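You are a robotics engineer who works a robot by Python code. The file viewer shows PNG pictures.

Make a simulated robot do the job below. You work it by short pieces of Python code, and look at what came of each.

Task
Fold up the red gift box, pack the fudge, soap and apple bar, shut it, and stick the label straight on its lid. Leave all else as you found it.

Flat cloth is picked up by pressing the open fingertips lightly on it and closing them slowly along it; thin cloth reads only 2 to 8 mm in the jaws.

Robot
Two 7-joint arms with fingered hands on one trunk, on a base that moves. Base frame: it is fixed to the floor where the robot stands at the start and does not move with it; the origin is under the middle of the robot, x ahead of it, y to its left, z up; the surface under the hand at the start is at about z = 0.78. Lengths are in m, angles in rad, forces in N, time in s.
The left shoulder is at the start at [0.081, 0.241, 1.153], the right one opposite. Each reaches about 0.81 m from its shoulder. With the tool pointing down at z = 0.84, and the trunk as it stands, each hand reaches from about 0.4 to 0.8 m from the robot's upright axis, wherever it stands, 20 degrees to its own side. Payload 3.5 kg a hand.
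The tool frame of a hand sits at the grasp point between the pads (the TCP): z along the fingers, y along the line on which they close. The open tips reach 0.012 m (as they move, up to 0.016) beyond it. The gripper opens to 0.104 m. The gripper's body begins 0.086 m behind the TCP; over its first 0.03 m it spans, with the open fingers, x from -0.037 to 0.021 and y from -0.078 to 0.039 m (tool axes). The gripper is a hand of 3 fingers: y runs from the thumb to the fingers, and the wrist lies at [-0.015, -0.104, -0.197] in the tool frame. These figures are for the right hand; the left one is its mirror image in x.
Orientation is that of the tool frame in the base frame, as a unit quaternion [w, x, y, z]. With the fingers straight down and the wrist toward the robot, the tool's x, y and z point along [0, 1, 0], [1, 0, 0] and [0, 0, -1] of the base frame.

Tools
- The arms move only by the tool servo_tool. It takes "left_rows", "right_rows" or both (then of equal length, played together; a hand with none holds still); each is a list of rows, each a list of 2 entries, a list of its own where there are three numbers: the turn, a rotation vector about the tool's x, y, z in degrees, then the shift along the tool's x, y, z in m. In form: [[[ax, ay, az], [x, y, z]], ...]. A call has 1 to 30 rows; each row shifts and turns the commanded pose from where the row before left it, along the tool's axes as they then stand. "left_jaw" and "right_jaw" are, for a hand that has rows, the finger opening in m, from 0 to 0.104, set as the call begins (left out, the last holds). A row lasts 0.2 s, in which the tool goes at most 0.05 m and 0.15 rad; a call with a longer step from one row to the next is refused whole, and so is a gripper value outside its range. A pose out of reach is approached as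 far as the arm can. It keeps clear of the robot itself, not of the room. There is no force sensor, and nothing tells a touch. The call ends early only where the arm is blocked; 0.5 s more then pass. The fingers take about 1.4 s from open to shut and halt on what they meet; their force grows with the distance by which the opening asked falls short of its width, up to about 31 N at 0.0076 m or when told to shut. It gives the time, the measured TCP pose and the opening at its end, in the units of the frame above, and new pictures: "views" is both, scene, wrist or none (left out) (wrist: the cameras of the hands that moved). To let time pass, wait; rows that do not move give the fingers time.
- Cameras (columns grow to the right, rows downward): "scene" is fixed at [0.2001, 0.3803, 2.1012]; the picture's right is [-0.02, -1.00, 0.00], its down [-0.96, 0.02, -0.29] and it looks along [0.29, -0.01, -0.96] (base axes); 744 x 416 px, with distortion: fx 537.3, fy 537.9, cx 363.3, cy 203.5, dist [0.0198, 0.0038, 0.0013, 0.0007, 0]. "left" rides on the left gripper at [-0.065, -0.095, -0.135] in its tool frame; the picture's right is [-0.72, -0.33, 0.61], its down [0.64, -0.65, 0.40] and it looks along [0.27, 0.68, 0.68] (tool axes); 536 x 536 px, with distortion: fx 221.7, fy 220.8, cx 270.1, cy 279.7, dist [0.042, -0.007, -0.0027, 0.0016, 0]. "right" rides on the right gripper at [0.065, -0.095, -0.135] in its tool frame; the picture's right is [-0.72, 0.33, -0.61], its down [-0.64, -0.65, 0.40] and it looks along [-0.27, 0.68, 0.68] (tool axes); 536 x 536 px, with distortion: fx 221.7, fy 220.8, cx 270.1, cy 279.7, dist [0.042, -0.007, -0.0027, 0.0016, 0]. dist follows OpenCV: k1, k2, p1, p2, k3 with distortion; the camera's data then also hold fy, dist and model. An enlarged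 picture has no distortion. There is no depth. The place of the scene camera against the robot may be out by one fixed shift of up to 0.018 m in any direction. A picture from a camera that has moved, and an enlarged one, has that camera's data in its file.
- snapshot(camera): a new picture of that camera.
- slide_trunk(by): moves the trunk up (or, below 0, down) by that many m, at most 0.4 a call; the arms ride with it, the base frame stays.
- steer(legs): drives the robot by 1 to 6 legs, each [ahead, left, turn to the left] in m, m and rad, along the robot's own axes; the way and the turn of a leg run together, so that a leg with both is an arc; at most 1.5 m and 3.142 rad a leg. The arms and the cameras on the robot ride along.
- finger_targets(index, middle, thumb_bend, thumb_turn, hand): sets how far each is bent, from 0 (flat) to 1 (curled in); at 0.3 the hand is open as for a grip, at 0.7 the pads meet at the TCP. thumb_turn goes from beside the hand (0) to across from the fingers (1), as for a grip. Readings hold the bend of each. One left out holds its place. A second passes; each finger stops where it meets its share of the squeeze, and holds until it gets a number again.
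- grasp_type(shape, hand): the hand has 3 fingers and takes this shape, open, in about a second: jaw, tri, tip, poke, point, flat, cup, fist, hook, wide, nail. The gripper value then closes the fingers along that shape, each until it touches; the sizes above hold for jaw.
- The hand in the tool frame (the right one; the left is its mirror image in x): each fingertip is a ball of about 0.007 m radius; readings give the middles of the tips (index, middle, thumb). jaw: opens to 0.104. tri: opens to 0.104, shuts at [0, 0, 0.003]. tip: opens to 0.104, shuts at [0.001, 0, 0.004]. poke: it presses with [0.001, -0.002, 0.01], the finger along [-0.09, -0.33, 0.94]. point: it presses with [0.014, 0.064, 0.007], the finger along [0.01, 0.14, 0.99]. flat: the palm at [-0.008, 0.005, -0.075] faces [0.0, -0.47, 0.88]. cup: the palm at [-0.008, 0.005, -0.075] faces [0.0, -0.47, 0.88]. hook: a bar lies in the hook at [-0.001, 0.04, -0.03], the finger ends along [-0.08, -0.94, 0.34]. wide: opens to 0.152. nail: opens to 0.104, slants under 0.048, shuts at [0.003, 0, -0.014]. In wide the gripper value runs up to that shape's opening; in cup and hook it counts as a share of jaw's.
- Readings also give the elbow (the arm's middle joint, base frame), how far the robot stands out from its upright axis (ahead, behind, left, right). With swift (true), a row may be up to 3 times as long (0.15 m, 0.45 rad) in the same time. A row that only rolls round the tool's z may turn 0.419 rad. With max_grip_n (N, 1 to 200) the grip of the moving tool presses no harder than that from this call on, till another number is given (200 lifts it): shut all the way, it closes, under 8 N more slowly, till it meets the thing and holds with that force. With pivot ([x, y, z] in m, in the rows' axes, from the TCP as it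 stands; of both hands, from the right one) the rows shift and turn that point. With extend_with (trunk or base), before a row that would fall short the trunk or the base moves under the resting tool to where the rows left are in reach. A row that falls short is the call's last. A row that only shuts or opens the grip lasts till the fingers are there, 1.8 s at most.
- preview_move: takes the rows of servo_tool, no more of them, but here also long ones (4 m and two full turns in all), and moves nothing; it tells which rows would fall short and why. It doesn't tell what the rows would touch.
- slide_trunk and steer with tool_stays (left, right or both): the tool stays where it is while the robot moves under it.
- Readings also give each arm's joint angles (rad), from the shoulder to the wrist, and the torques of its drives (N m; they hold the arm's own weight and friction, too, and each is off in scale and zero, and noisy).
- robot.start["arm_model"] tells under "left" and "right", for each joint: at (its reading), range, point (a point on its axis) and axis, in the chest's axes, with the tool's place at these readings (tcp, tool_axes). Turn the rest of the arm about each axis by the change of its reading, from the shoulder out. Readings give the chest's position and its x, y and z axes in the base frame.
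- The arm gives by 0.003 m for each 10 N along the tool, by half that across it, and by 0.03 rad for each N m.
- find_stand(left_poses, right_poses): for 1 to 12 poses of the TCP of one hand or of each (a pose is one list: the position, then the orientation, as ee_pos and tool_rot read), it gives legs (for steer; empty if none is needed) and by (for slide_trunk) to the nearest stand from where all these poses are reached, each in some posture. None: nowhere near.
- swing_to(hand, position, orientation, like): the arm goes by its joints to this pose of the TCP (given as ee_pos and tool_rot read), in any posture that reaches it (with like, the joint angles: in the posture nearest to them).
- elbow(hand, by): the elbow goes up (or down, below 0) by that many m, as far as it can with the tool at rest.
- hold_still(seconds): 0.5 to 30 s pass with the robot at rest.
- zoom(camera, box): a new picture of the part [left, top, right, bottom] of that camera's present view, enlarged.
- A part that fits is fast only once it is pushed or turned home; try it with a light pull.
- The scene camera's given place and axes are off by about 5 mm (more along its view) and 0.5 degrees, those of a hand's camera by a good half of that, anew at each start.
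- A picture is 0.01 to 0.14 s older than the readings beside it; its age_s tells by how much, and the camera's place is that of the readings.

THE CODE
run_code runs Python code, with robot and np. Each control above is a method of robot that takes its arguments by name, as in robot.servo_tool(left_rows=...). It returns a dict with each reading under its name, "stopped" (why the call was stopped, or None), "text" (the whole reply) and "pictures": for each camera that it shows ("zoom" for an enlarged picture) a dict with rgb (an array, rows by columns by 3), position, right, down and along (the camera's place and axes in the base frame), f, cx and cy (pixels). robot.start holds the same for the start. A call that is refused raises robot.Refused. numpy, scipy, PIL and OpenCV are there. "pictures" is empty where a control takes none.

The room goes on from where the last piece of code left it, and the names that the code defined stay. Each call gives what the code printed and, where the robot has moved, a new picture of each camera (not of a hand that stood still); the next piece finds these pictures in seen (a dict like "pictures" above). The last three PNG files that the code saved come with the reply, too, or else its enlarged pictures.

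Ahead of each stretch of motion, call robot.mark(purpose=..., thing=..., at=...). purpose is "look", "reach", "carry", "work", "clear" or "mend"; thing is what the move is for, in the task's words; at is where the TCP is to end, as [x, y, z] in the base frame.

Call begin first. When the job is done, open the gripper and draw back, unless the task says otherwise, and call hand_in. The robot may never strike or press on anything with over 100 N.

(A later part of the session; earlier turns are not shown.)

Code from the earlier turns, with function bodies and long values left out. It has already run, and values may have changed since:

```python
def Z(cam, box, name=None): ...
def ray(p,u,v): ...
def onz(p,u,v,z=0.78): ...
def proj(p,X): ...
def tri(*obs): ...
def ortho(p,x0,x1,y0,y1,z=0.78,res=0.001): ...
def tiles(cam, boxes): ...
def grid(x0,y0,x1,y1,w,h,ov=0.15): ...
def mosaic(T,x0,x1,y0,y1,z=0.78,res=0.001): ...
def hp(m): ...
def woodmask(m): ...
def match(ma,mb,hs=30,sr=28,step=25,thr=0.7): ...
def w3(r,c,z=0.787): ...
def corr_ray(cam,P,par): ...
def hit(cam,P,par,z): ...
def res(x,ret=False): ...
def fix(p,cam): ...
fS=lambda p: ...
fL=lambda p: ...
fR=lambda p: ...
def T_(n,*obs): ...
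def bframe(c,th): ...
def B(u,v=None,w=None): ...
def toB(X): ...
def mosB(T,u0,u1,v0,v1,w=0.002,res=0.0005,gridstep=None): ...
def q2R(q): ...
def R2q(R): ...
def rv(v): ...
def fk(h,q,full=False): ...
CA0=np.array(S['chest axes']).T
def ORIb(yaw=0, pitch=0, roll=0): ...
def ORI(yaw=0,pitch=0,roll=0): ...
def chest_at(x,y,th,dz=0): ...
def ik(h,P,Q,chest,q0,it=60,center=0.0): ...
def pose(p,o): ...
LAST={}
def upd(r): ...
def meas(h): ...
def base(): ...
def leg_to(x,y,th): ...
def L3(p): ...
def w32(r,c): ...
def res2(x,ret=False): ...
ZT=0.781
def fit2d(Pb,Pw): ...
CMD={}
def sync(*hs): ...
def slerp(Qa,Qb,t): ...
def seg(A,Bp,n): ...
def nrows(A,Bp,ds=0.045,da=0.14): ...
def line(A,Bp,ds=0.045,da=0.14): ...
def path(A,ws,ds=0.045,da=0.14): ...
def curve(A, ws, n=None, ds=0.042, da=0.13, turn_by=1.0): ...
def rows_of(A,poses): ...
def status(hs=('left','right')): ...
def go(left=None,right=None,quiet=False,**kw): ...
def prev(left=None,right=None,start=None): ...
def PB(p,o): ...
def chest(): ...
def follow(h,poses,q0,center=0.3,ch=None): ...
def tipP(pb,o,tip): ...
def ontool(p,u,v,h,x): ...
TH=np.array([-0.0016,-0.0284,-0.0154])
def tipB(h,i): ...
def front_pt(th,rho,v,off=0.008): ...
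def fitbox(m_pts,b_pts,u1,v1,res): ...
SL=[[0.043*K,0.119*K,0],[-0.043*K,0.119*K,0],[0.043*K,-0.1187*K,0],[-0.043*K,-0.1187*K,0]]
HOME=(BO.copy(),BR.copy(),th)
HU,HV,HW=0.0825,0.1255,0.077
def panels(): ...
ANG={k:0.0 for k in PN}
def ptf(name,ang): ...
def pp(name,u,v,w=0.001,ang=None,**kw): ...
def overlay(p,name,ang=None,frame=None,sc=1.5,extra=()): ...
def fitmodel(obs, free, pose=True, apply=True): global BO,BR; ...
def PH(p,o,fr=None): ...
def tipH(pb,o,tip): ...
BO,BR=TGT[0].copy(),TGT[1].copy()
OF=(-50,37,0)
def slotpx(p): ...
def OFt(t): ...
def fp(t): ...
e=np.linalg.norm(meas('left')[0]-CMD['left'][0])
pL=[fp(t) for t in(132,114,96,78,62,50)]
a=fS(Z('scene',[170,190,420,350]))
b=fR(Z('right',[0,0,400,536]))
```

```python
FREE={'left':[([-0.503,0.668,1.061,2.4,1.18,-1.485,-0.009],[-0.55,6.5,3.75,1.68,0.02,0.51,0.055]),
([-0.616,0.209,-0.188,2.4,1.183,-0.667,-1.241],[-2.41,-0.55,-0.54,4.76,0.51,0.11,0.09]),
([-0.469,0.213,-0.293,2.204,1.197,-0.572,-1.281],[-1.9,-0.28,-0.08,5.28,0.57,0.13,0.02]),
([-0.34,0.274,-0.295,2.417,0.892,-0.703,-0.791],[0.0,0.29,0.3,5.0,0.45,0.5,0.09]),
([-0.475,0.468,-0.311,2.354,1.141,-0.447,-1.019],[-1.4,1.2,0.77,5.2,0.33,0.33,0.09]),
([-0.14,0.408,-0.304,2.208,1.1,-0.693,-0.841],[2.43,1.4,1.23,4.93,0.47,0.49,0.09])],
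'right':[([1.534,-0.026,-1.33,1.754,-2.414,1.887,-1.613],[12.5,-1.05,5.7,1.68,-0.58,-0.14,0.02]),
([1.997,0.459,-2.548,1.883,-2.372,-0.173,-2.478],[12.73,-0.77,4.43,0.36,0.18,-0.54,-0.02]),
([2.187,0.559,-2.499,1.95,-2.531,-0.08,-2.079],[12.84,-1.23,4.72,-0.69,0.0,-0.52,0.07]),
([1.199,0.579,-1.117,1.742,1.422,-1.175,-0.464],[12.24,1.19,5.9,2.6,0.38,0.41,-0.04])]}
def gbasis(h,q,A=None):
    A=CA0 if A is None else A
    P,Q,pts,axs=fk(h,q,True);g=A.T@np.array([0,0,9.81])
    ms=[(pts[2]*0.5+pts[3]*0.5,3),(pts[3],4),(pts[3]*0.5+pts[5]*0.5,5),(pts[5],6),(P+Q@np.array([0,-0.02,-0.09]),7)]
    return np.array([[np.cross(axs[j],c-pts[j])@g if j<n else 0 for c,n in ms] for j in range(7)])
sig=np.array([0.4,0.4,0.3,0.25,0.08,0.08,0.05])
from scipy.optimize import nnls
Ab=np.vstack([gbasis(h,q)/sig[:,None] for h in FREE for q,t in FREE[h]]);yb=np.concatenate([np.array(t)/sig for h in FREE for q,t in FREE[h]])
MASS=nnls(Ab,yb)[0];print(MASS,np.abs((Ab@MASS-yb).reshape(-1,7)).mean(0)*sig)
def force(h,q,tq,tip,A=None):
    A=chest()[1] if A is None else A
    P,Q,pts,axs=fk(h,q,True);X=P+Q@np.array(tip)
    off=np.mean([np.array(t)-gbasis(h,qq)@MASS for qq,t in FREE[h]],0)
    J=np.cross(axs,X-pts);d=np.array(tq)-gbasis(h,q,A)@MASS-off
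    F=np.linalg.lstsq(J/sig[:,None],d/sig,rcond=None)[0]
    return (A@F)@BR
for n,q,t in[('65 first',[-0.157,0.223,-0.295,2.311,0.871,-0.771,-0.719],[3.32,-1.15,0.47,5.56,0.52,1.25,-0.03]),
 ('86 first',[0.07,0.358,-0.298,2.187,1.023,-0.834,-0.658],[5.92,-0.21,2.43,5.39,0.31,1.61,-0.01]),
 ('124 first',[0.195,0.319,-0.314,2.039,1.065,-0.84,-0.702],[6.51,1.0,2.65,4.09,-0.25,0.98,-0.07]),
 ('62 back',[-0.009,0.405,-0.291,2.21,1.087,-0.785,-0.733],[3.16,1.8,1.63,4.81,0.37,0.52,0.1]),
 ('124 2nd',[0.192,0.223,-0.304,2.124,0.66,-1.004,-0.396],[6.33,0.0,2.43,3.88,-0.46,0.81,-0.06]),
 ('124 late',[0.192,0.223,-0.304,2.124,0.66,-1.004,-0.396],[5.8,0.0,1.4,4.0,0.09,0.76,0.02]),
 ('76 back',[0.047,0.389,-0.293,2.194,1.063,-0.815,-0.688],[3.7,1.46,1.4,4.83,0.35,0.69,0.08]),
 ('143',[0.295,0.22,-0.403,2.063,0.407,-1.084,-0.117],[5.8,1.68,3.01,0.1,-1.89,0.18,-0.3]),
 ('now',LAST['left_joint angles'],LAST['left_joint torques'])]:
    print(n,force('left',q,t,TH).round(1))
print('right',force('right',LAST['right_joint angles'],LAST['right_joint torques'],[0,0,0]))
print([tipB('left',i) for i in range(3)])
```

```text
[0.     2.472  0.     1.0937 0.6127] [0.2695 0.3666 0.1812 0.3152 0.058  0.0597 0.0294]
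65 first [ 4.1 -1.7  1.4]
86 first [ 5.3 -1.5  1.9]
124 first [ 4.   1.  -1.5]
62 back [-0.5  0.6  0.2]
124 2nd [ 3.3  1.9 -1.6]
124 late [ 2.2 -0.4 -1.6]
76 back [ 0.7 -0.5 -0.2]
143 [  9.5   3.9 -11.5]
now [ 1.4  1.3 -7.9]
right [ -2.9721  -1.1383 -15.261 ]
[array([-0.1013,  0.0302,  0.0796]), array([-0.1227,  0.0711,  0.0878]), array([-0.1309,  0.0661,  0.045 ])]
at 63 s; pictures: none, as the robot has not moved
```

```python
def back_pose(th,yaw,pitch,roll,r=0.078,v=0.122,off=0.008,fr=None,tip=None):
    O,R=(fr or(BO,BR))[:2];t=np.radians(th)
    p=np.array([HU+r*np.cos(t)+off*np.sin(t),v,0.001+r*np.sin(t)-off*np.cos(t)])
    Q=R@rv([0,-np.radians(roll),0])@ORIb(yaw,pitch,0)
    return (O+R@p-Q@(TH if tip is None else tip),Q)
for du in(-0.02,-0.04,-0.06):
    fr=(HOME[0]+HOME[1]@np.array([du,0.01,0]),HOME[1]);print('du',du)
    ps=[back_pose(*a,fr=fr) for a in[(10,-110,10,0),(25,-110,18,12),(45,-112,25,28),(65,-115,30,45),(85,-118,33,62),(105,-121,35,80),(120,-123,35,95),(132,-125,35,105)]]
    o=follow('left',ps,[1.0,0.5,-0.6,1.0,1.6,-1.4,-1.5])
    for (P,Q),a in zip(ps,o):
        f=lambda X:((X-fr[0])@fr[1]).round(3)
        print('%.3f %.2f'%(a[1],a[2]),a[0].round(2),'wrist',f(a[3][5]),'elbow',f(a[3][3]),'cam',f(P+Q@np.array([-0.065,-0.095,-0.135])))
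```

```text
du -0.02
0.001 0.16 [ 1.31  0.02 -0.66  0.2   1.42 -1.56 -1.94] wrist [0.212 0.216 0.173] elbow [-0.051  0.225  0.269] cam [0.131 0.225 0.113]
0.000 0.51 [ 1.08  0.27 -0.7   0.85  1.59 -1.49 -1.78] wrist [0.184 0.237 0.185] elbow [-0.088  0.298  0.21 ] cam [0.112 0.238 0.113]
0.000 0.64 [ 0.96  0.43 -0.7   1.22  1.68 -1.37 -1.85] wrist [0.143 0.251 0.201] elbow [-0.121  0.345  0.191] cam [0.09  0.249 0.113]
0.000 0.76 [ 0.84  0.56 -0.68  1.51  1.67 -1.25 -1.98] wrist [0.096 0.257 0.21 ] elbow [-0.154  0.38   0.179] cam [0.067 0.255 0.112]
0.000 0.74 [ 0.71  0.68 -0.67  1.77  1.6  -1.09 -2.12] wrist [0.042 0.258 0.211] elbow [-0.19   0.41   0.174] cam [0.041 0.259 0.109]
0.000 0.53 [ 0.59  0.81 -0.73  1.98  1.46 -0.84 -2.27] wrist [-0.016  0.256  0.195] elbow [-0.227  0.44   0.18 ] cam [0.013 0.26  0.098]
0.000 0.42 [ 0.62  0.96 -0.99  2.09  1.24 -0.47 -2.28] wrist [-0.064  0.253  0.168] elbow [-0.238  0.468  0.207] cam [-0.01   0.26   0.081]
0.000 0.39 [ 0.71  1.02 -1.26  2.12  0.68 -0.24 -1.9 ] wrist [-0.094  0.249  0.142] elbow [-0.235  0.477  0.223] cam [-0.026  0.259  0.067]
du -0.04
0.000 0.48 [ 1.16  0.21 -0.83  0.69  1.6  -1.53 -1.69] wrist [0.213 0.216 0.173] elbow [-0.055  0.278  0.224] cam [0.131 0.225 0.113]
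0.000 0.58 [ 1.04  0.36 -0.79  1.03  1.67 -1.43 -1.69] wrist [0.184 0.237 0.185] elbow [-0.082  0.324  0.202] cam [0.112 0.238 0.113]
0.000 0.68 [ 0.92  0.5  -0.73  1.34  1.7  -1.32 -1.8 ] wrist [0.143 0.251 0.201] elbow [-0.114  0.362  0.187] cam [0.09  0.249 0.113]
0.000 0.79 [ 0.79  0.61 -0.69  1.62  1.67 -1.21 -1.94] wrist [0.096 0.257 0.21 ] elbow [-0.147  0.392  0.177] cam [0.067 0.255 0.112]
0.000 0.65 [ 0.67  0.72 -0.68  1.86  1.59 -1.06 -2.08] wrist [0.042 0.258 0.211] elbow [-0.183  0.421  0.175] cam [0.041 0.259 0.109]
0.000 0.45 [ 0.56  0.86 -0.76  2.06  1.44 -0.8  -2.23] wrist [-0.016  0.256  0.195] elbow [-0.217  0.451  0.186] cam [0.013 0.26  0.098]
0.000 0.36 [ 0.62  1.01 -1.05  2.16  1.14 -0.42 -2.18] wrist [-0.064  0.253  0.168] elbow [-0.225  0.476  0.216] cam [-0.01   0.26   0.081]
0.000 0.34 [ 0.64  1.04 -1.22  2.18  0.55 -0.26 -1.81] wrist [-0.094  0.249  0.142] elbow [-0.228  0.481  0.221] cam [-0.026  0.259  0.067]
du -0.06
0.000 0.52 [ 1.09  0.31 -0.89  0.91  1.65 -1.49 -1.58] wrist [0.213 0.216 0.173] elbow [-0.05   0.305  0.211] cam [0.131 0.225 0.113]
0.000 0.62 [ 0.99  0.43 -0.81  1.18  1.7  -1.39 -1.63] wrist [0.184 0.237 0.185] elbow [-0.075  0.342  0.195] cam [0.112 0.238 0.113]
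0.000 0.72 [ 0.87  0.55 -0.74  1.46  1.71 -1.29 -1.75] wrist [0.143 0.251 0.201] elbow [-0.107  0.376  0.183] cam [0.09  0.249 0.113]
0.000 0.80 [ 0.75  0.65 -0.69  1.71  1.67 -1.18 -1.9 ] wrist [0.096 0.257 0.21 ] elbow [-0.14   0.404  0.176] cam [0.067 0.255 0.112]
0.000 0.57 [ 0.63  0.77 -0.68  1.94  1.57 -1.02 -2.05] wrist [0.042 0.258 0.211] elbow [-0.175  0.431  0.177] cam [0.041 0.259 0.109]
0.000 0.38 [ 0.53  0.92 -0.78  2.13  1.4  -0.75 -2.18] wrist [-0.016  0.256  0.195] elbow [-0.207  0.461  0.193] cam [0.013 0.26  0.098]
0.000 0.29 [ 0.6   1.05 -1.08  2.22  1.02 -0.39 -2.07] wrist [-0.064  0.253  0.168] elbow [-0.213  0.483  0.222] cam [-0.01   0.26   0.081]
0.000 0.28 [ 0.56  1.06 -1.19  2.23  0.44 -0.27 -1.74] wrist [-0.094  0.249  0.142] elbow [-0.222  0.485  0.22 ] cam [-0.026  0.259  0.067]
at 63 s; pictures: none, as the robot has not moved
```

```python
TGT=(HOME[0]+HOME[1]@np.array([-0.04,0.01,0]),HOME[1])
def tipF(pb,o,tip,fr):
    P,Q=PH(pb,o,fr);return (P-Q@np.array(tip),Q)
pL=[tipP((-0.130,0.066,0.062),OF,TH)]
pL+=curve(pL[-1],[tipP((-0.115,0.085,0.10),(-54,33,0),TH),tipF((0.07,0.17,0.11),(-85,20,0),TH,TGT),tipF((0.18,0.172,0.035),(-110,10,0),TH,TGT)])
a0=PB((0.028,-0.05,0.019),(90,0,0));a1=PB((-0.068,-0.002,0.019),(87,0,0));a2=PH((-0.073,-0.002,0.019),(87,0,0),TGT)
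pR=[CMD['right'],a0,a0]+seg(a0,a1,4)+seg(a1,a2,7)
print(len(pL),len(pR))
n=max(len(pL),len(pR))
r=robot.preview_move(left_rows=rows_of(CMD['left'],pL+[pL[-1]]*(n-len(pL))),right_rows=rows_of(CMD['right'],pR+[pR[-1]]*(n-len(pR))));print(r['text'])
if 'every row is in reach' in r['text']:
    robot.mark(purpose='mend',thing='red gift box: draw the blank back from the sheet',at=L3(a2[0]))
    go(left=pL,right=pR)
    BO,BR=TGT[0].copy(),TGT[1].copy();ANG['front']=68
    a=fS(Z('scene',[160,110,440,350]));overlay(a,'z1.png')
```

```text
10 14
every row is in reach
left fingertips at the last pose, as now bent (base frame): [[0.552, 0.652, 0.825], [0.572, 0.684, 0.853], [0.568, 0.706, 0.816]]
right fingertips at the last pose, as now bent (base frame): [[0.319, 0.564, 0.796], [0.336, 0.564, 0.796], [0.326, 0.47, 0.797]]
left B [0.0525 0.1554 0.0241] err [ 0.0014 -0.0007 -0.0007] rot 0.3 grip 0.0427 nail q [1.25, 0.23, -0.75, 0.539, 1.557, -1.653, -1.785] tq [14.45, 1.05, 2.42, 2.98, 0.66, -0.27, 0.07]
right B [-0.1704 -0.0197  0.0194] err [0.0008 0.0004 0.0004] rot 0.3 grip 0.0808 jaw q [0.93, 0.548, -1.302, 2.168, 0.929, -1.122, -0.065] tq [8.48, 0.43, 4.38, 4.01, 0.27, 0.52, -0.03]
at 66 s; pictures: scene, right, left, z1.png
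```

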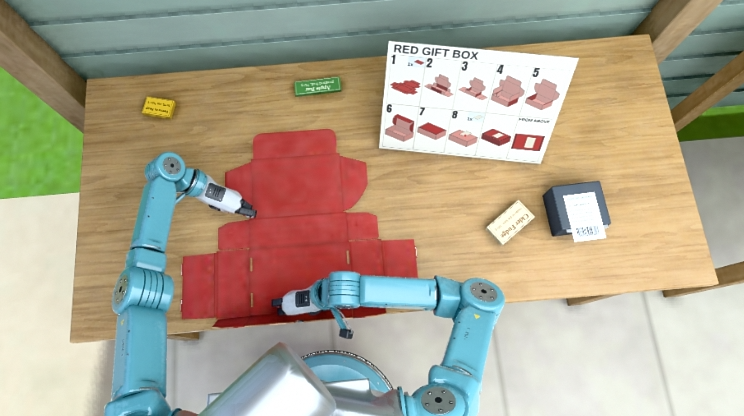

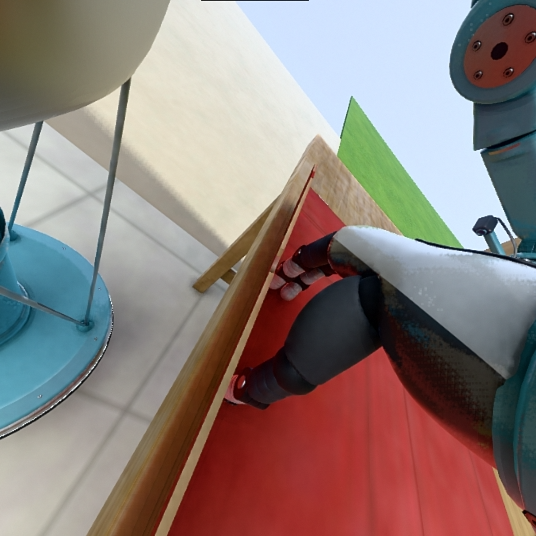

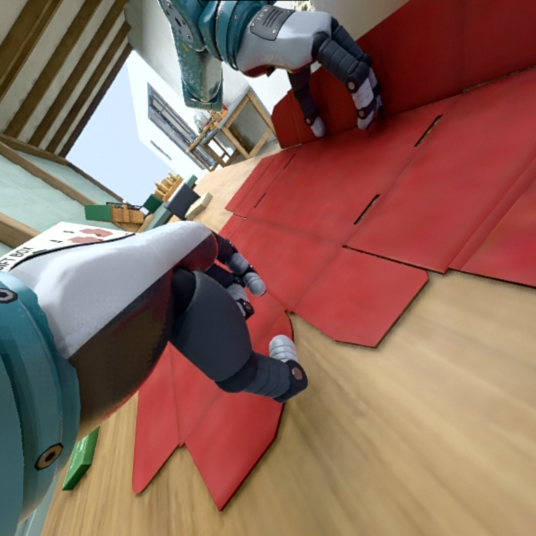

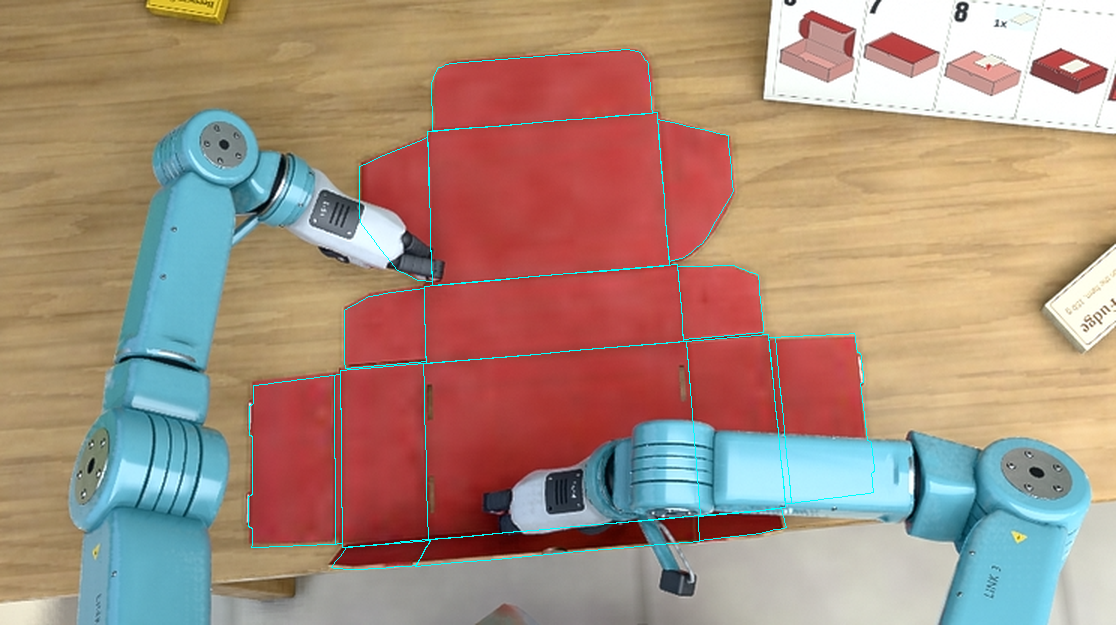

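```python
b=fL(Z('left',[220,230,450,460]));overlay(b,'z1.png',sc=2)
c=fS(Z('scene',[170,200,330,335]));overlay(c,'z2.png',sc=2)
d=fL(Z('left',[255,285,335,400],'z3.png'))
```

```text
at 66 s; pictures: z1.png, z2.png, z3.png
```

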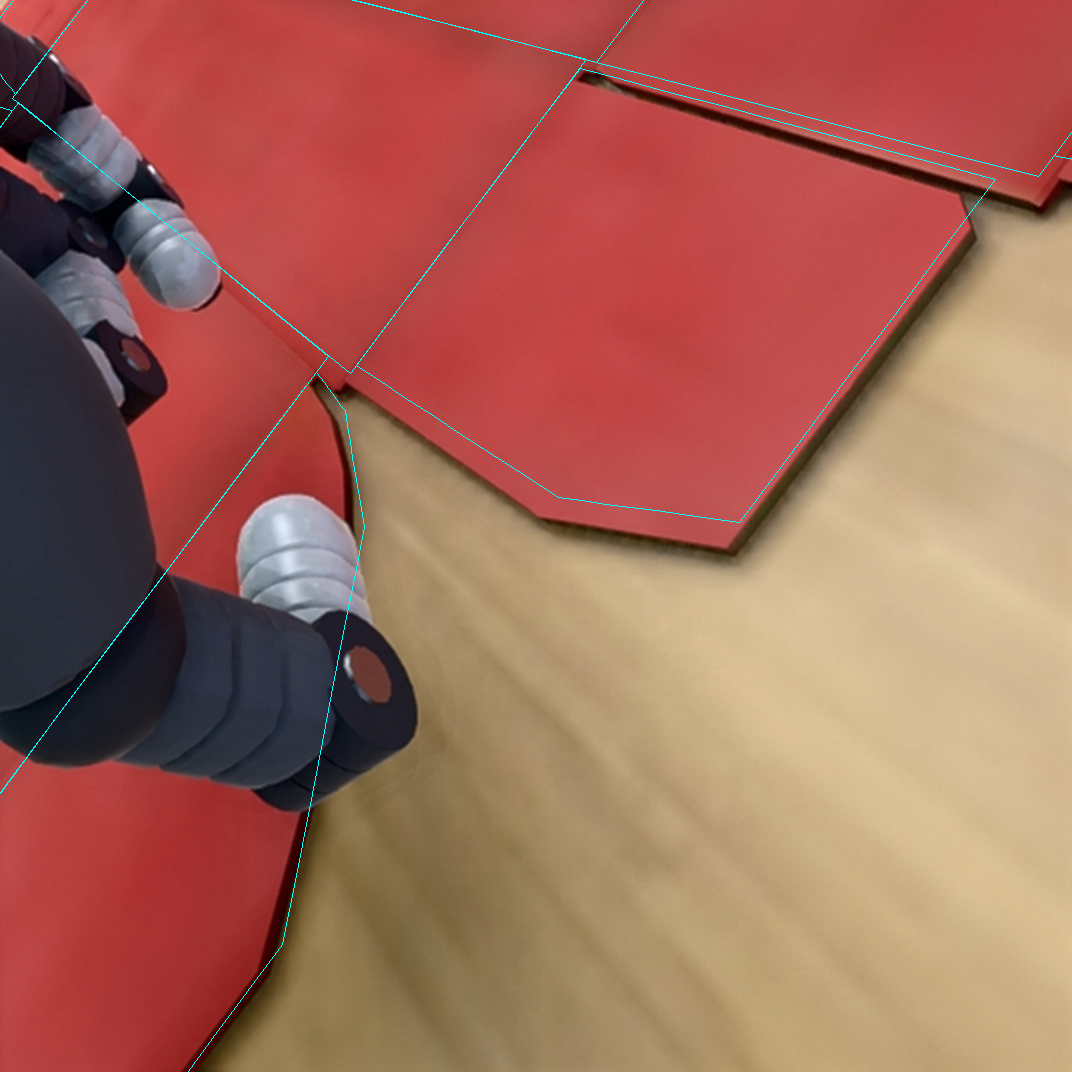

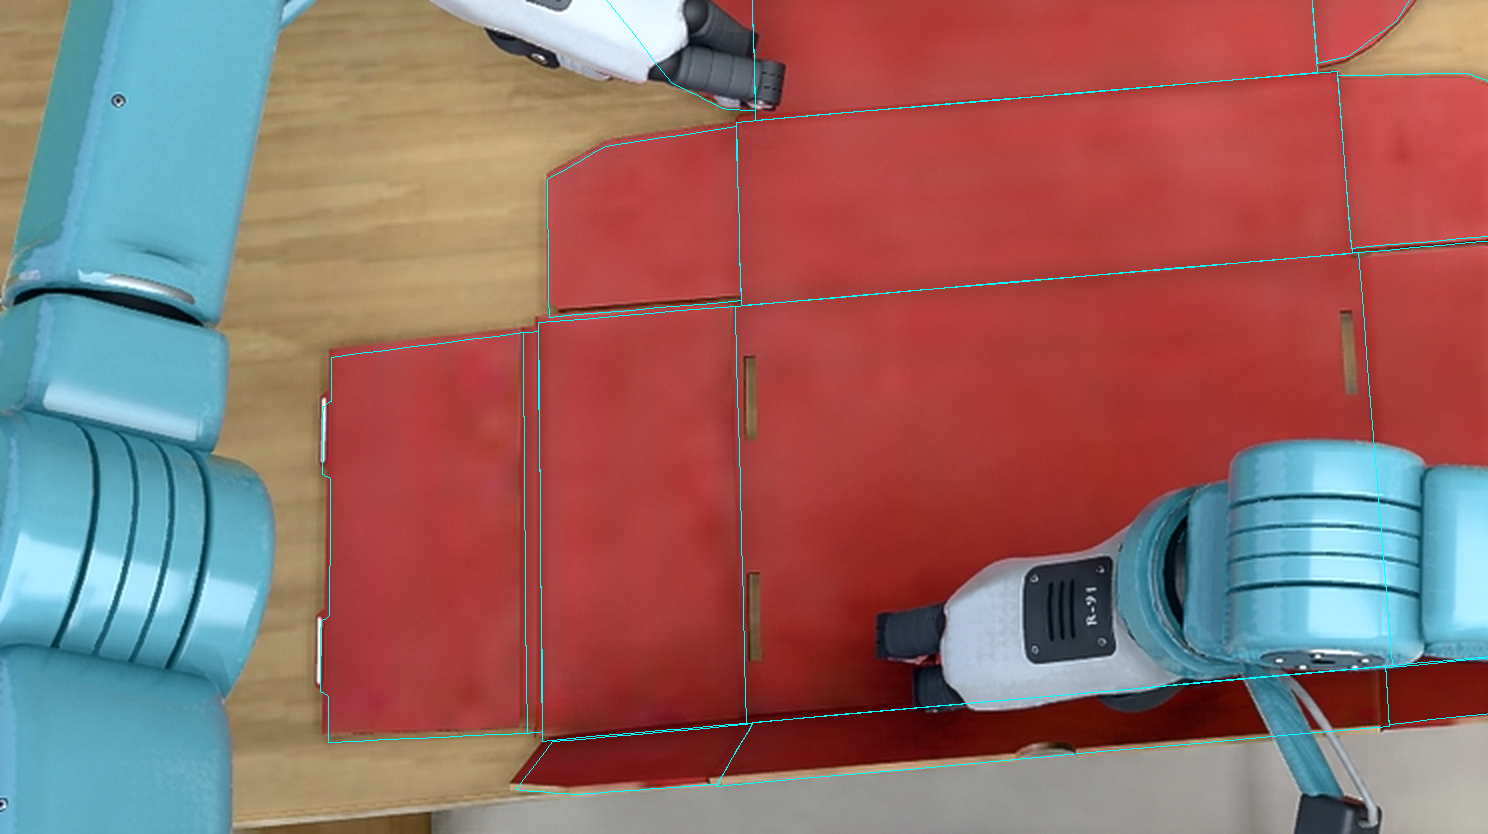

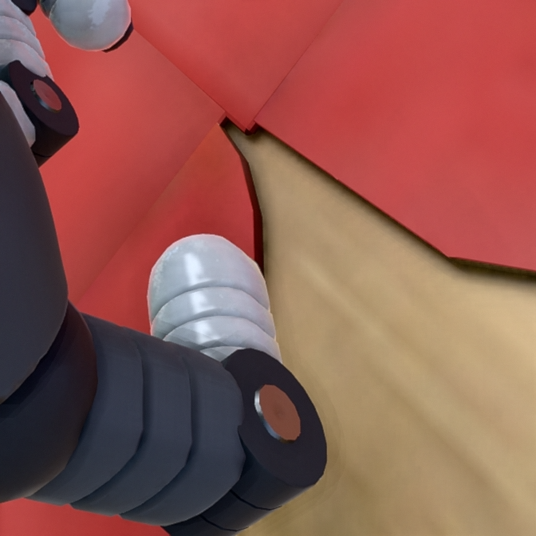

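```python
fitmodel([(c,375,199,'base',*SL[0][:2]),(c,377,308,'base',*SL[1][:2]),(c,674,176,'base',*SL[2][:2]),(c,165,175,'inL',0.0757,0.2868),(c,164,367,'inL',-0.0757,0.2868),(c,355,390,'front',-0.1595,0.123),(c,256,391,'feL',-0.142,0.2),
 (b,366,274,'beL',0.1415,0.2,0.002),(b,270,258,'beL',0.1535,0.176,0.002),(b,520,102,'sideL',HU,0.2043,0.002)],['front'])
for n,u,v in[('wall corner',249,127),('ear root',256,121),('dust root',219,122),('dust1',241,156),('dust2',254,205),('ear1',448,256),('lid corner',227,115)]:
    print(n,toB(onz(d,u,v,ZT+0.002)))
ON=(-110,6,0)
pR=curve(CMD['right'],[PB((-0.05,0.004,0.024),(66,0,0)),PB((-0.035,0.01,0.02),(45,0,0))])+[PB((-0.035,0.01,h),(45,0,0)) for h in(0.011,0.005,0.001)]
pL=seg(CMD['left'],tipP((0.1705,0.148,0.016),ON,TH),4)+[tipP((0.1695,0.145,h),ON,TH) for h in(0.012,0.010)]
r=robot.preview_move(right_rows=rows_of(CMD['right'],pR));print(r['text'])
if 'every row is in reach' in r['text']:
    robot.mark(purpose='reach',thing='red gift box: its base and back wall',at=L3(pL[-1][0]))
    go(left=pL,right=pR)
    def FF(h,tip=(0,0,0)): return force(h,LAST[h+'_joint angles'],LAST[h+'_joint torques'],tip).round(1)
    print(FF('right'),FF('left',TH),LAST['right_fingertips'],tipB('left',2),LAST['left_fingertips'])
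    d=fL(Z('left',[245,285,335,400],'z3.png'))
```

```text
shift [0.0011 0.0013] turn -0.42 {'front': 68.1} res mm [0.9 0.6 1.4 0.5 1.7 0.  0.7 1.6 1.5 2.1]
BO [0.3992 0.525  0.781 ] heading 3.02
wall corner [0.1602 0.1239 0.002 ]
ear root [0.1584 0.1244 0.002 ]
dust root [0.1634 0.1161 0.002 ]
dust1 [0.1654 0.127  0.002 ]
dust2 [0.1703 0.1375 0.002 ]
ear1 [0.1551 0.176  0.002 ]
lid corner [0.1612 0.1167 0.002 ]
every row is in reach
right fingertips at the last pose, as now bent (base frame): [[0.391, 0.572, 0.778], [0.403, 0.561, 0.778], [0.332, 0.498, 0.779]]
left B [ 0.1601  0.1156 -0.0026] err [-0.0007 -0.0008 -0.0003] rot 0.1 grip 0.0429 nail q [1.175, 0.216, -0.785, 0.675, 1.496, -1.567, -1.696] tq [14.27, 0.37, 2.57, 3.35, 0.65, -0.24, 0.11]
right B [-0.0329  0.0139  0.0129] err [0.0021 0.0039 0.0119] rot 0.7 grip 0.0787 jaw q [0.738, 0.386, -1.22, 2.168, 0.314, -1.396, 0.641] tq [1.48, 3.72, -1.72, -1.38, 0.71, -1.21, -0.12]
[  0.6   1.8 -21.7] [-0.7 -0.3 -0.5] [[0.006, 0.0468, 0.0046], [-0.011, 0.0451, 0.0024], [0.0003, -0.0504, 0.0033]] [0.17   0.1448 0.009 ] [[-0.001, 0.0285, -0.0141], [0.0092, -0.0042, -0.0477], [-0.0007, -0.0294, -0.0148]]
at 69 s; pictures: scene, right, left, z3.png
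```

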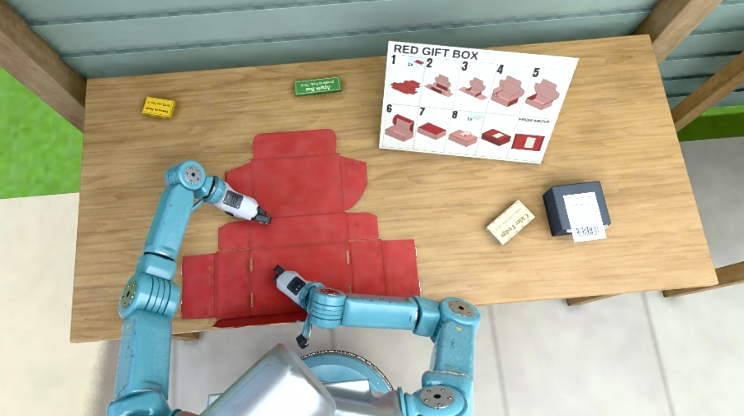

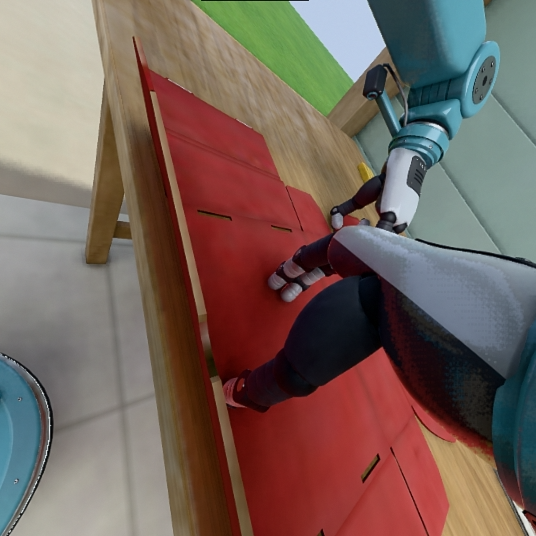

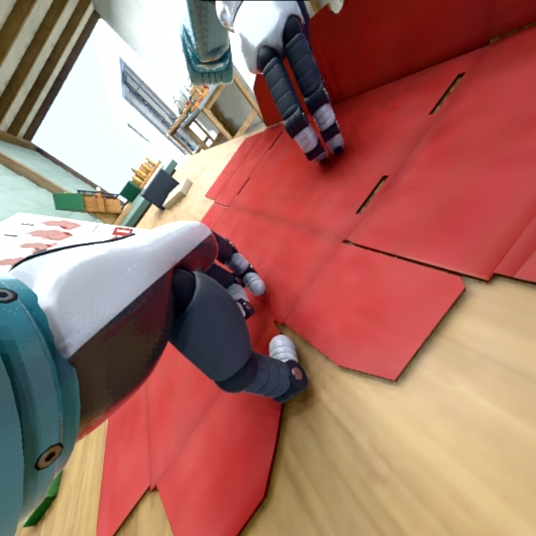

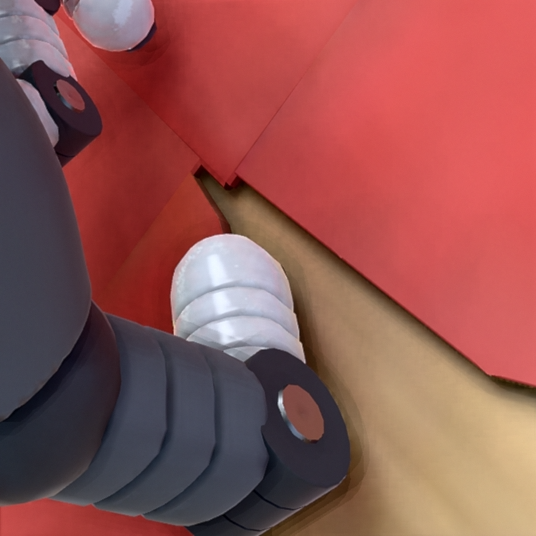

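```python
def rep(h='left',i=2):
    print(' F',FF(h,LAST[h+'_fingertips'][i]),'tip',tipB(h,i),LAST[h+'_fingertips'][i],'err',((meas(h)[0]-CMD[h][0])@BR).round(4))
robot.mark(purpose='work',thing='red gift box: get the nail under the back wall',at=L3(tipP((0.162,0.128,0.006),ON,TH)[0]))
go(left=[tipP((0.1665,0.146,0.009),ON,TH),tipP((0.166,0.145,0.006),ON,TH)],quiet=True);rep()
d=fL(Z('left',[245,285,335,400],'z1.png'))
e=fR(Z('right',[300,180,380,260],'z2.png'))
```

```text
F [-0.8 -0.1 -1.8] tip [0.1661 0.1445 0.0065] [-0.0007, -0.0294, -0.0148] err [-0.0009 -0.0011  0.0011]
at 70 s; pictures: scene, left, z1.png, z2.png
```

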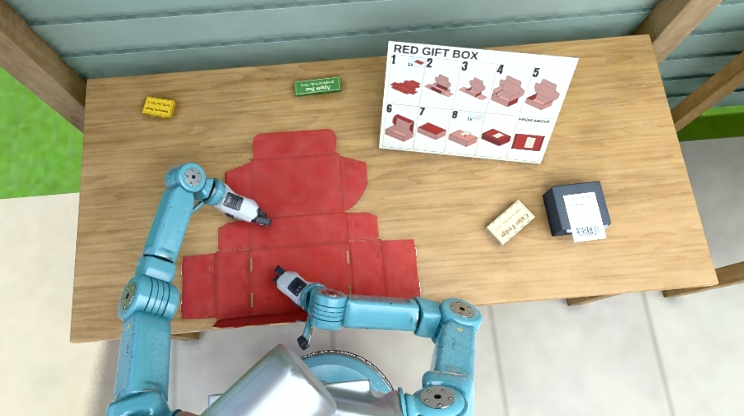

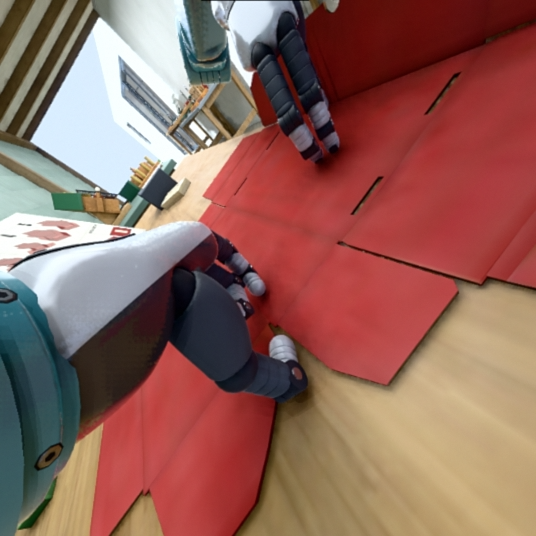

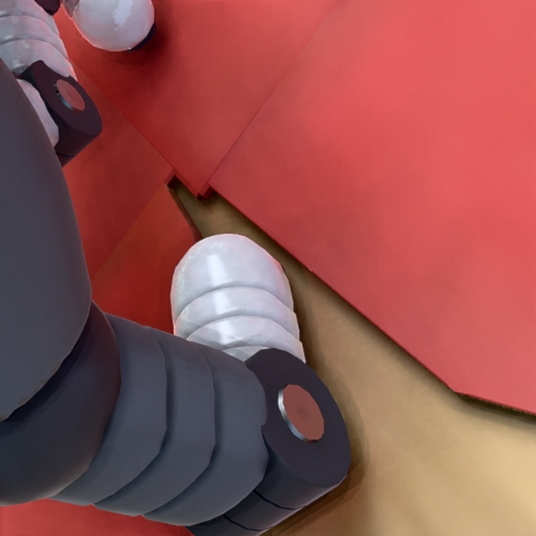

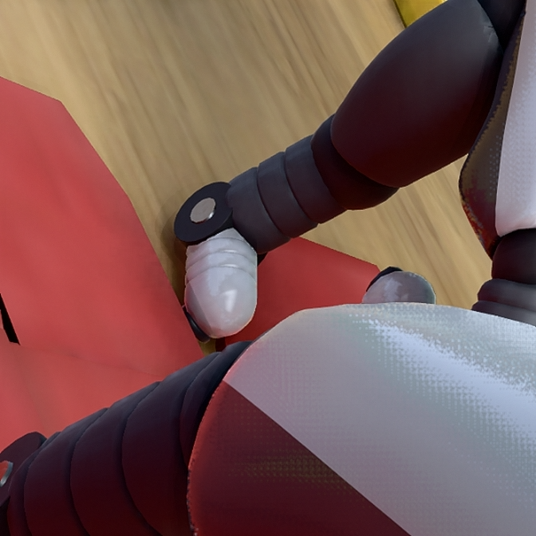

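```python
go(left=[tipP((0.1645,0.140,0.0052),ON,TH),tipP((0.163,0.134,0.0052),ON,TH)],quiet=True);rep()
d=fL(Z('left',[245,285,335,400],'z1.png'))
if np.linalg.norm(FF('left',TH)[:2])<6:
    go(left=[tipP((0.162,0.129,0.0052),ON,TH)],quiet=True);rep()
d=fL(Z('left',[245,285,335,400],'z2.png'))
e=fR(Z('right',[290,175,370,255],'z3.png'))
```

```text
F [-4.5 -5.1 -4.5] tip [0.165  0.1367 0.0064] [-0.0003, -0.0303, -0.015] err [0.0003 0.0014 0.0016]
at 71 s; pictures: scene, left, z1.png, z2.png, z3.png
```

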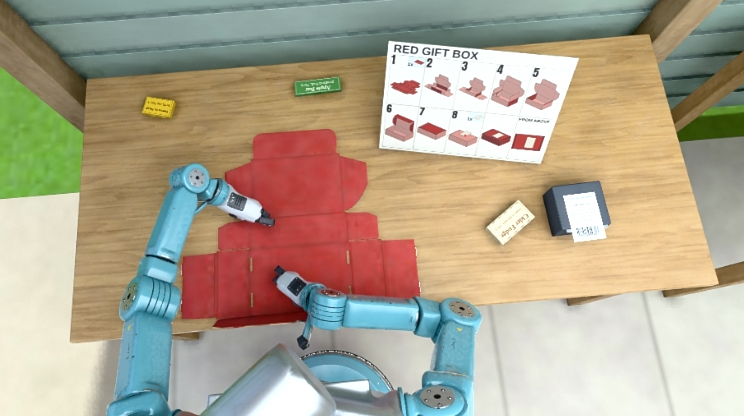

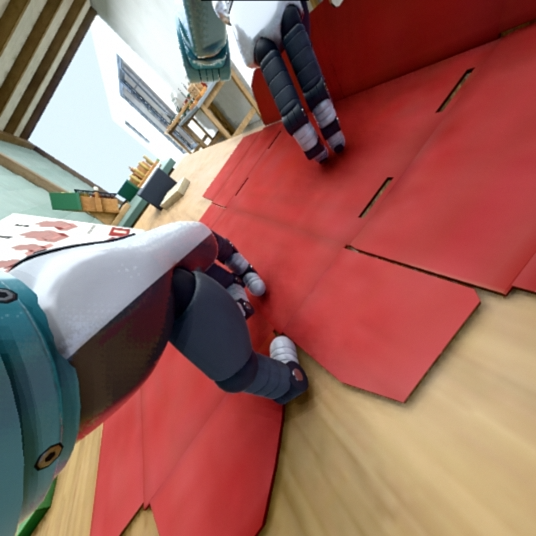

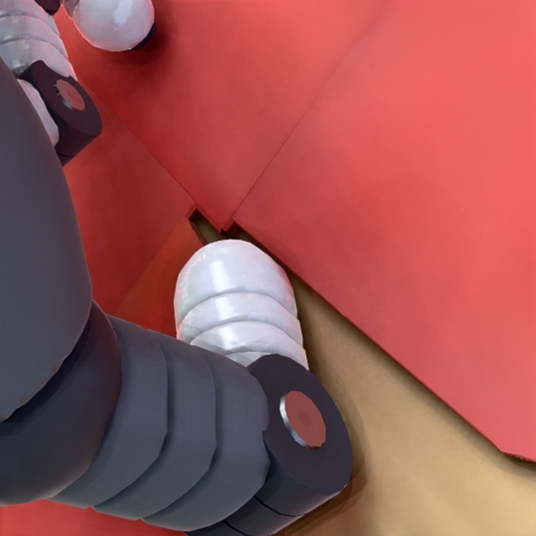

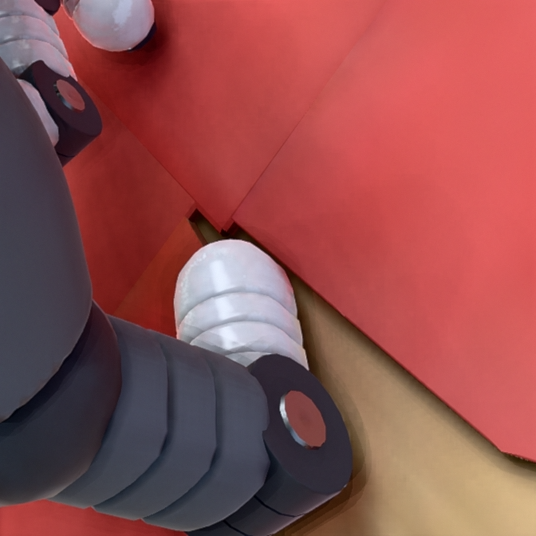

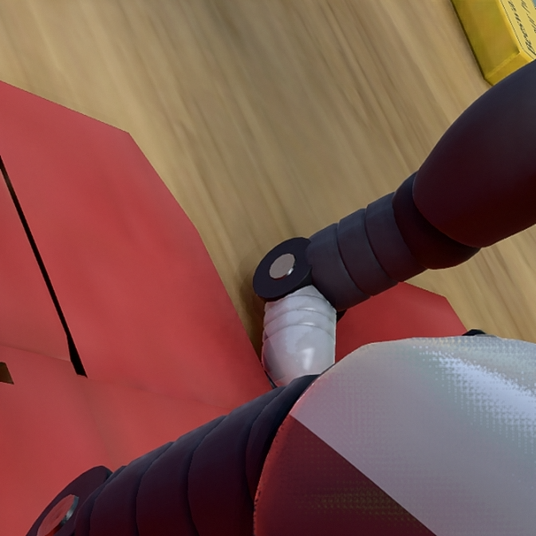

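```python
go(left=[tipP((0.1622,0.129,0.0055),ON,TH)],quiet=True);rep()
d=fL(Z('left',[245,285,335,400],'z1.png'))
e=fR(Z('right',[280,170,370,260],'z2.png'))
print(tipB('left',0))
```

```text
F [-5.7 -9.9 -5.1] tip [0.1649 0.1355 0.0056] [-0.0009, -0.0319, -0.0136] err [0.001  0.0037 0.0019]
[0.1444 0.0791 0.0119]
at 71 s; pictures: scene, left, z1.png, z2.png
```

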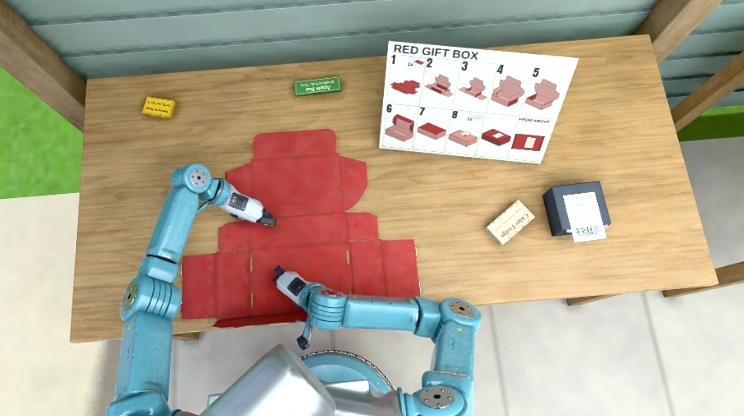

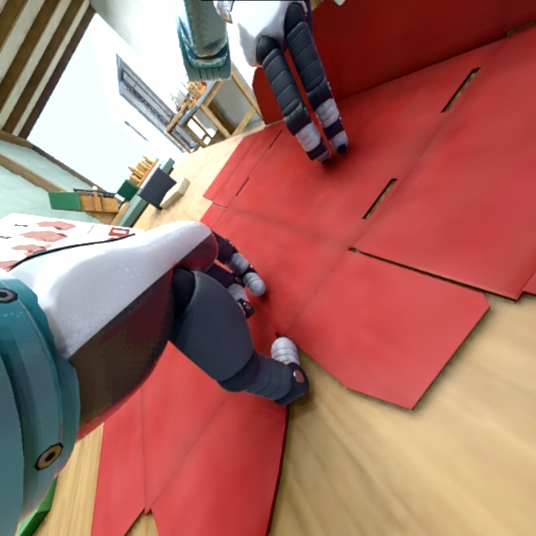

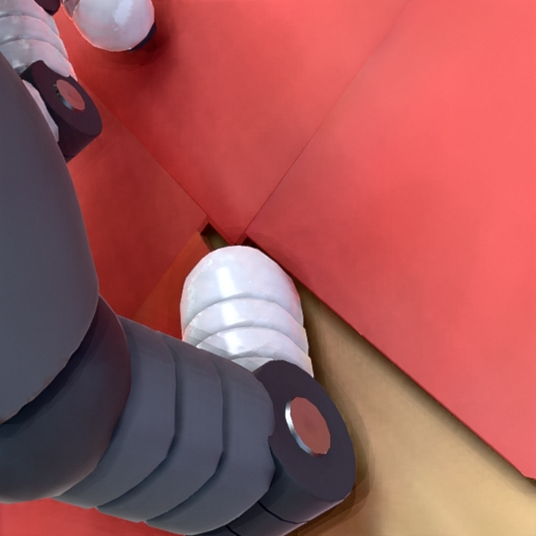

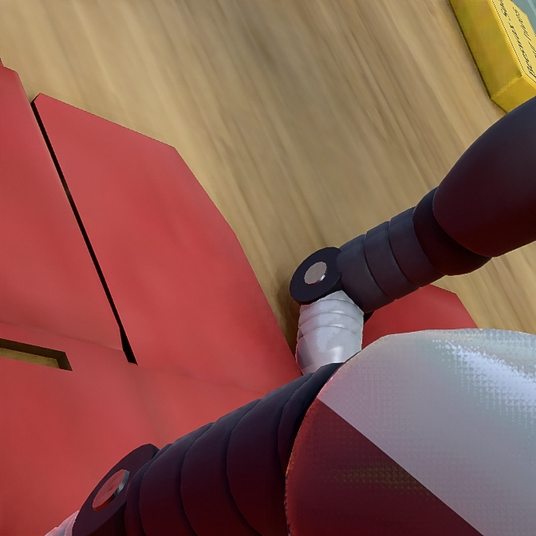

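```python
go(left=[tipP((0.1622,0.129,h),ON,TH) for h in(0.0085,0.012,0.017)],quiet=True);rep()
d=fL(Z('left',[225,265,385,425]));overlay(d,'z1.png')
e=fR(Z('right',[260,150,380,270]));overlay(e,'z2.png')
```

```text
F [ -9.1 -11.7   2.3] tip [0.1639 0.1327 0.013 ] [-0.0011, -0.0288, -0.0135] err [ 0.0012  0.0037 -0.0023]
at 72 s; pictures: scene, left, z1.png, z2.png
```

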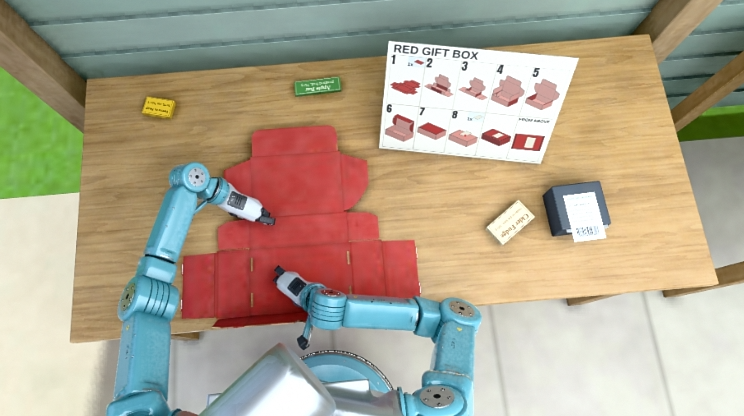

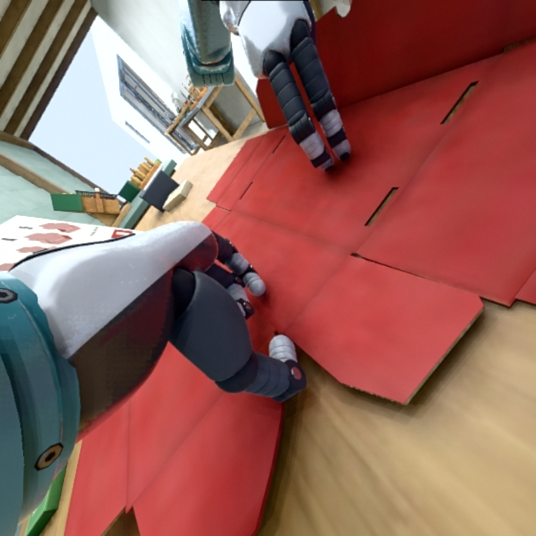

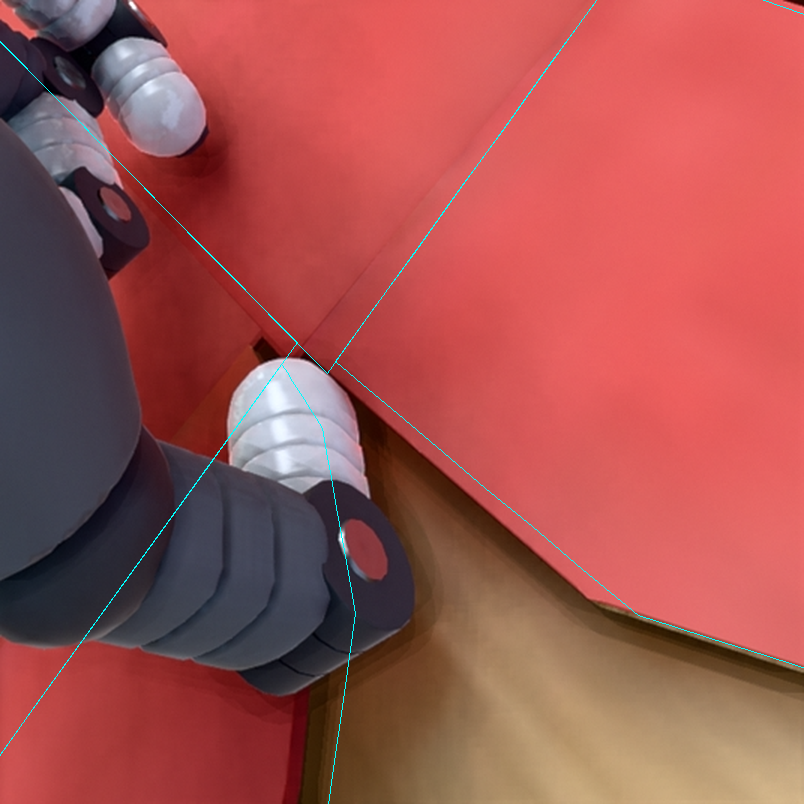

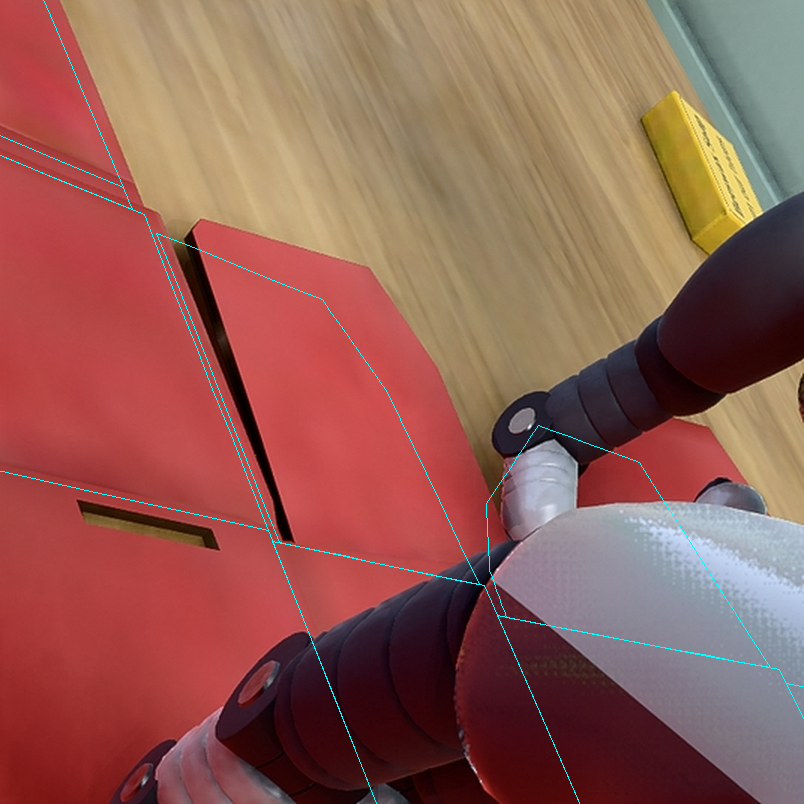

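```python
def rot_about(pose,pb,axis_b,deg):
    c=B(pb);R=rv(BR@np.array(axis_b,float)*np.radians(deg));return (c+R@(pose[0]-c),R@pose[1])
P0=CMD['left'];HB=(HU-0.0005,0,0.0015)
pL=[rot_about(P0,HB,(0,-1,0),d) for d in(5,11,18,25,32,39,46)]
print(robot.preview_move(left_rows=rows_of(CMD['left'],pL))['text'])
robot.mark(purpose='work',thing='red gift box: fold the back wall up',at=L3(pL[-1][0]))
go(left=pL);rep();status(('right',));print(FF('right'))
ANG['back']=51
a=fS(Z('scene',[160,110,440,350]));overlay(a,'z1.png')
d=fL(Z('left',[225,265,385,425]));overlay(d,'z2.png')
```

```text
every row is in reach
left fingertips at the last pose, as now bent (base frame): [[0.505, 0.606, 0.841], [0.497, 0.636, 0.877], [0.52, 0.659, 0.852]]
left B [0.1324 0.1026 0.058 ] err [0.003  0.0022 0.0029] rot 0.5 grip 0.0427 nail q [0.742, 0.646, -0.747, 1.902, 1.068, -1.038, -1.428] tq [6.13, -2.19, 0.74, 5.69, 2.66, 0.46, 0.35]
 F [ -7.4 -10.4  -2.5] tip [0.1272 0.1314 0.072 ] [-0.0038, -0.0278, -0.0163] err [0.003  0.0022 0.0029]
right B [-0.0338  0.012   0.0133] err [0.0012 0.002  0.0123] rot 0.9 grip 0.0764 jaw q [0.733, 0.393, -1.222, 2.182, 0.305, -1.398, 0.644] tq [2.95, 1.64, -0.59, -2.45, 0.1, -0.16, -0.08]
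[  5.9   8.2 -24.7]
at 74 s; pictures: scene, right, left, z1.png, z2.png
```

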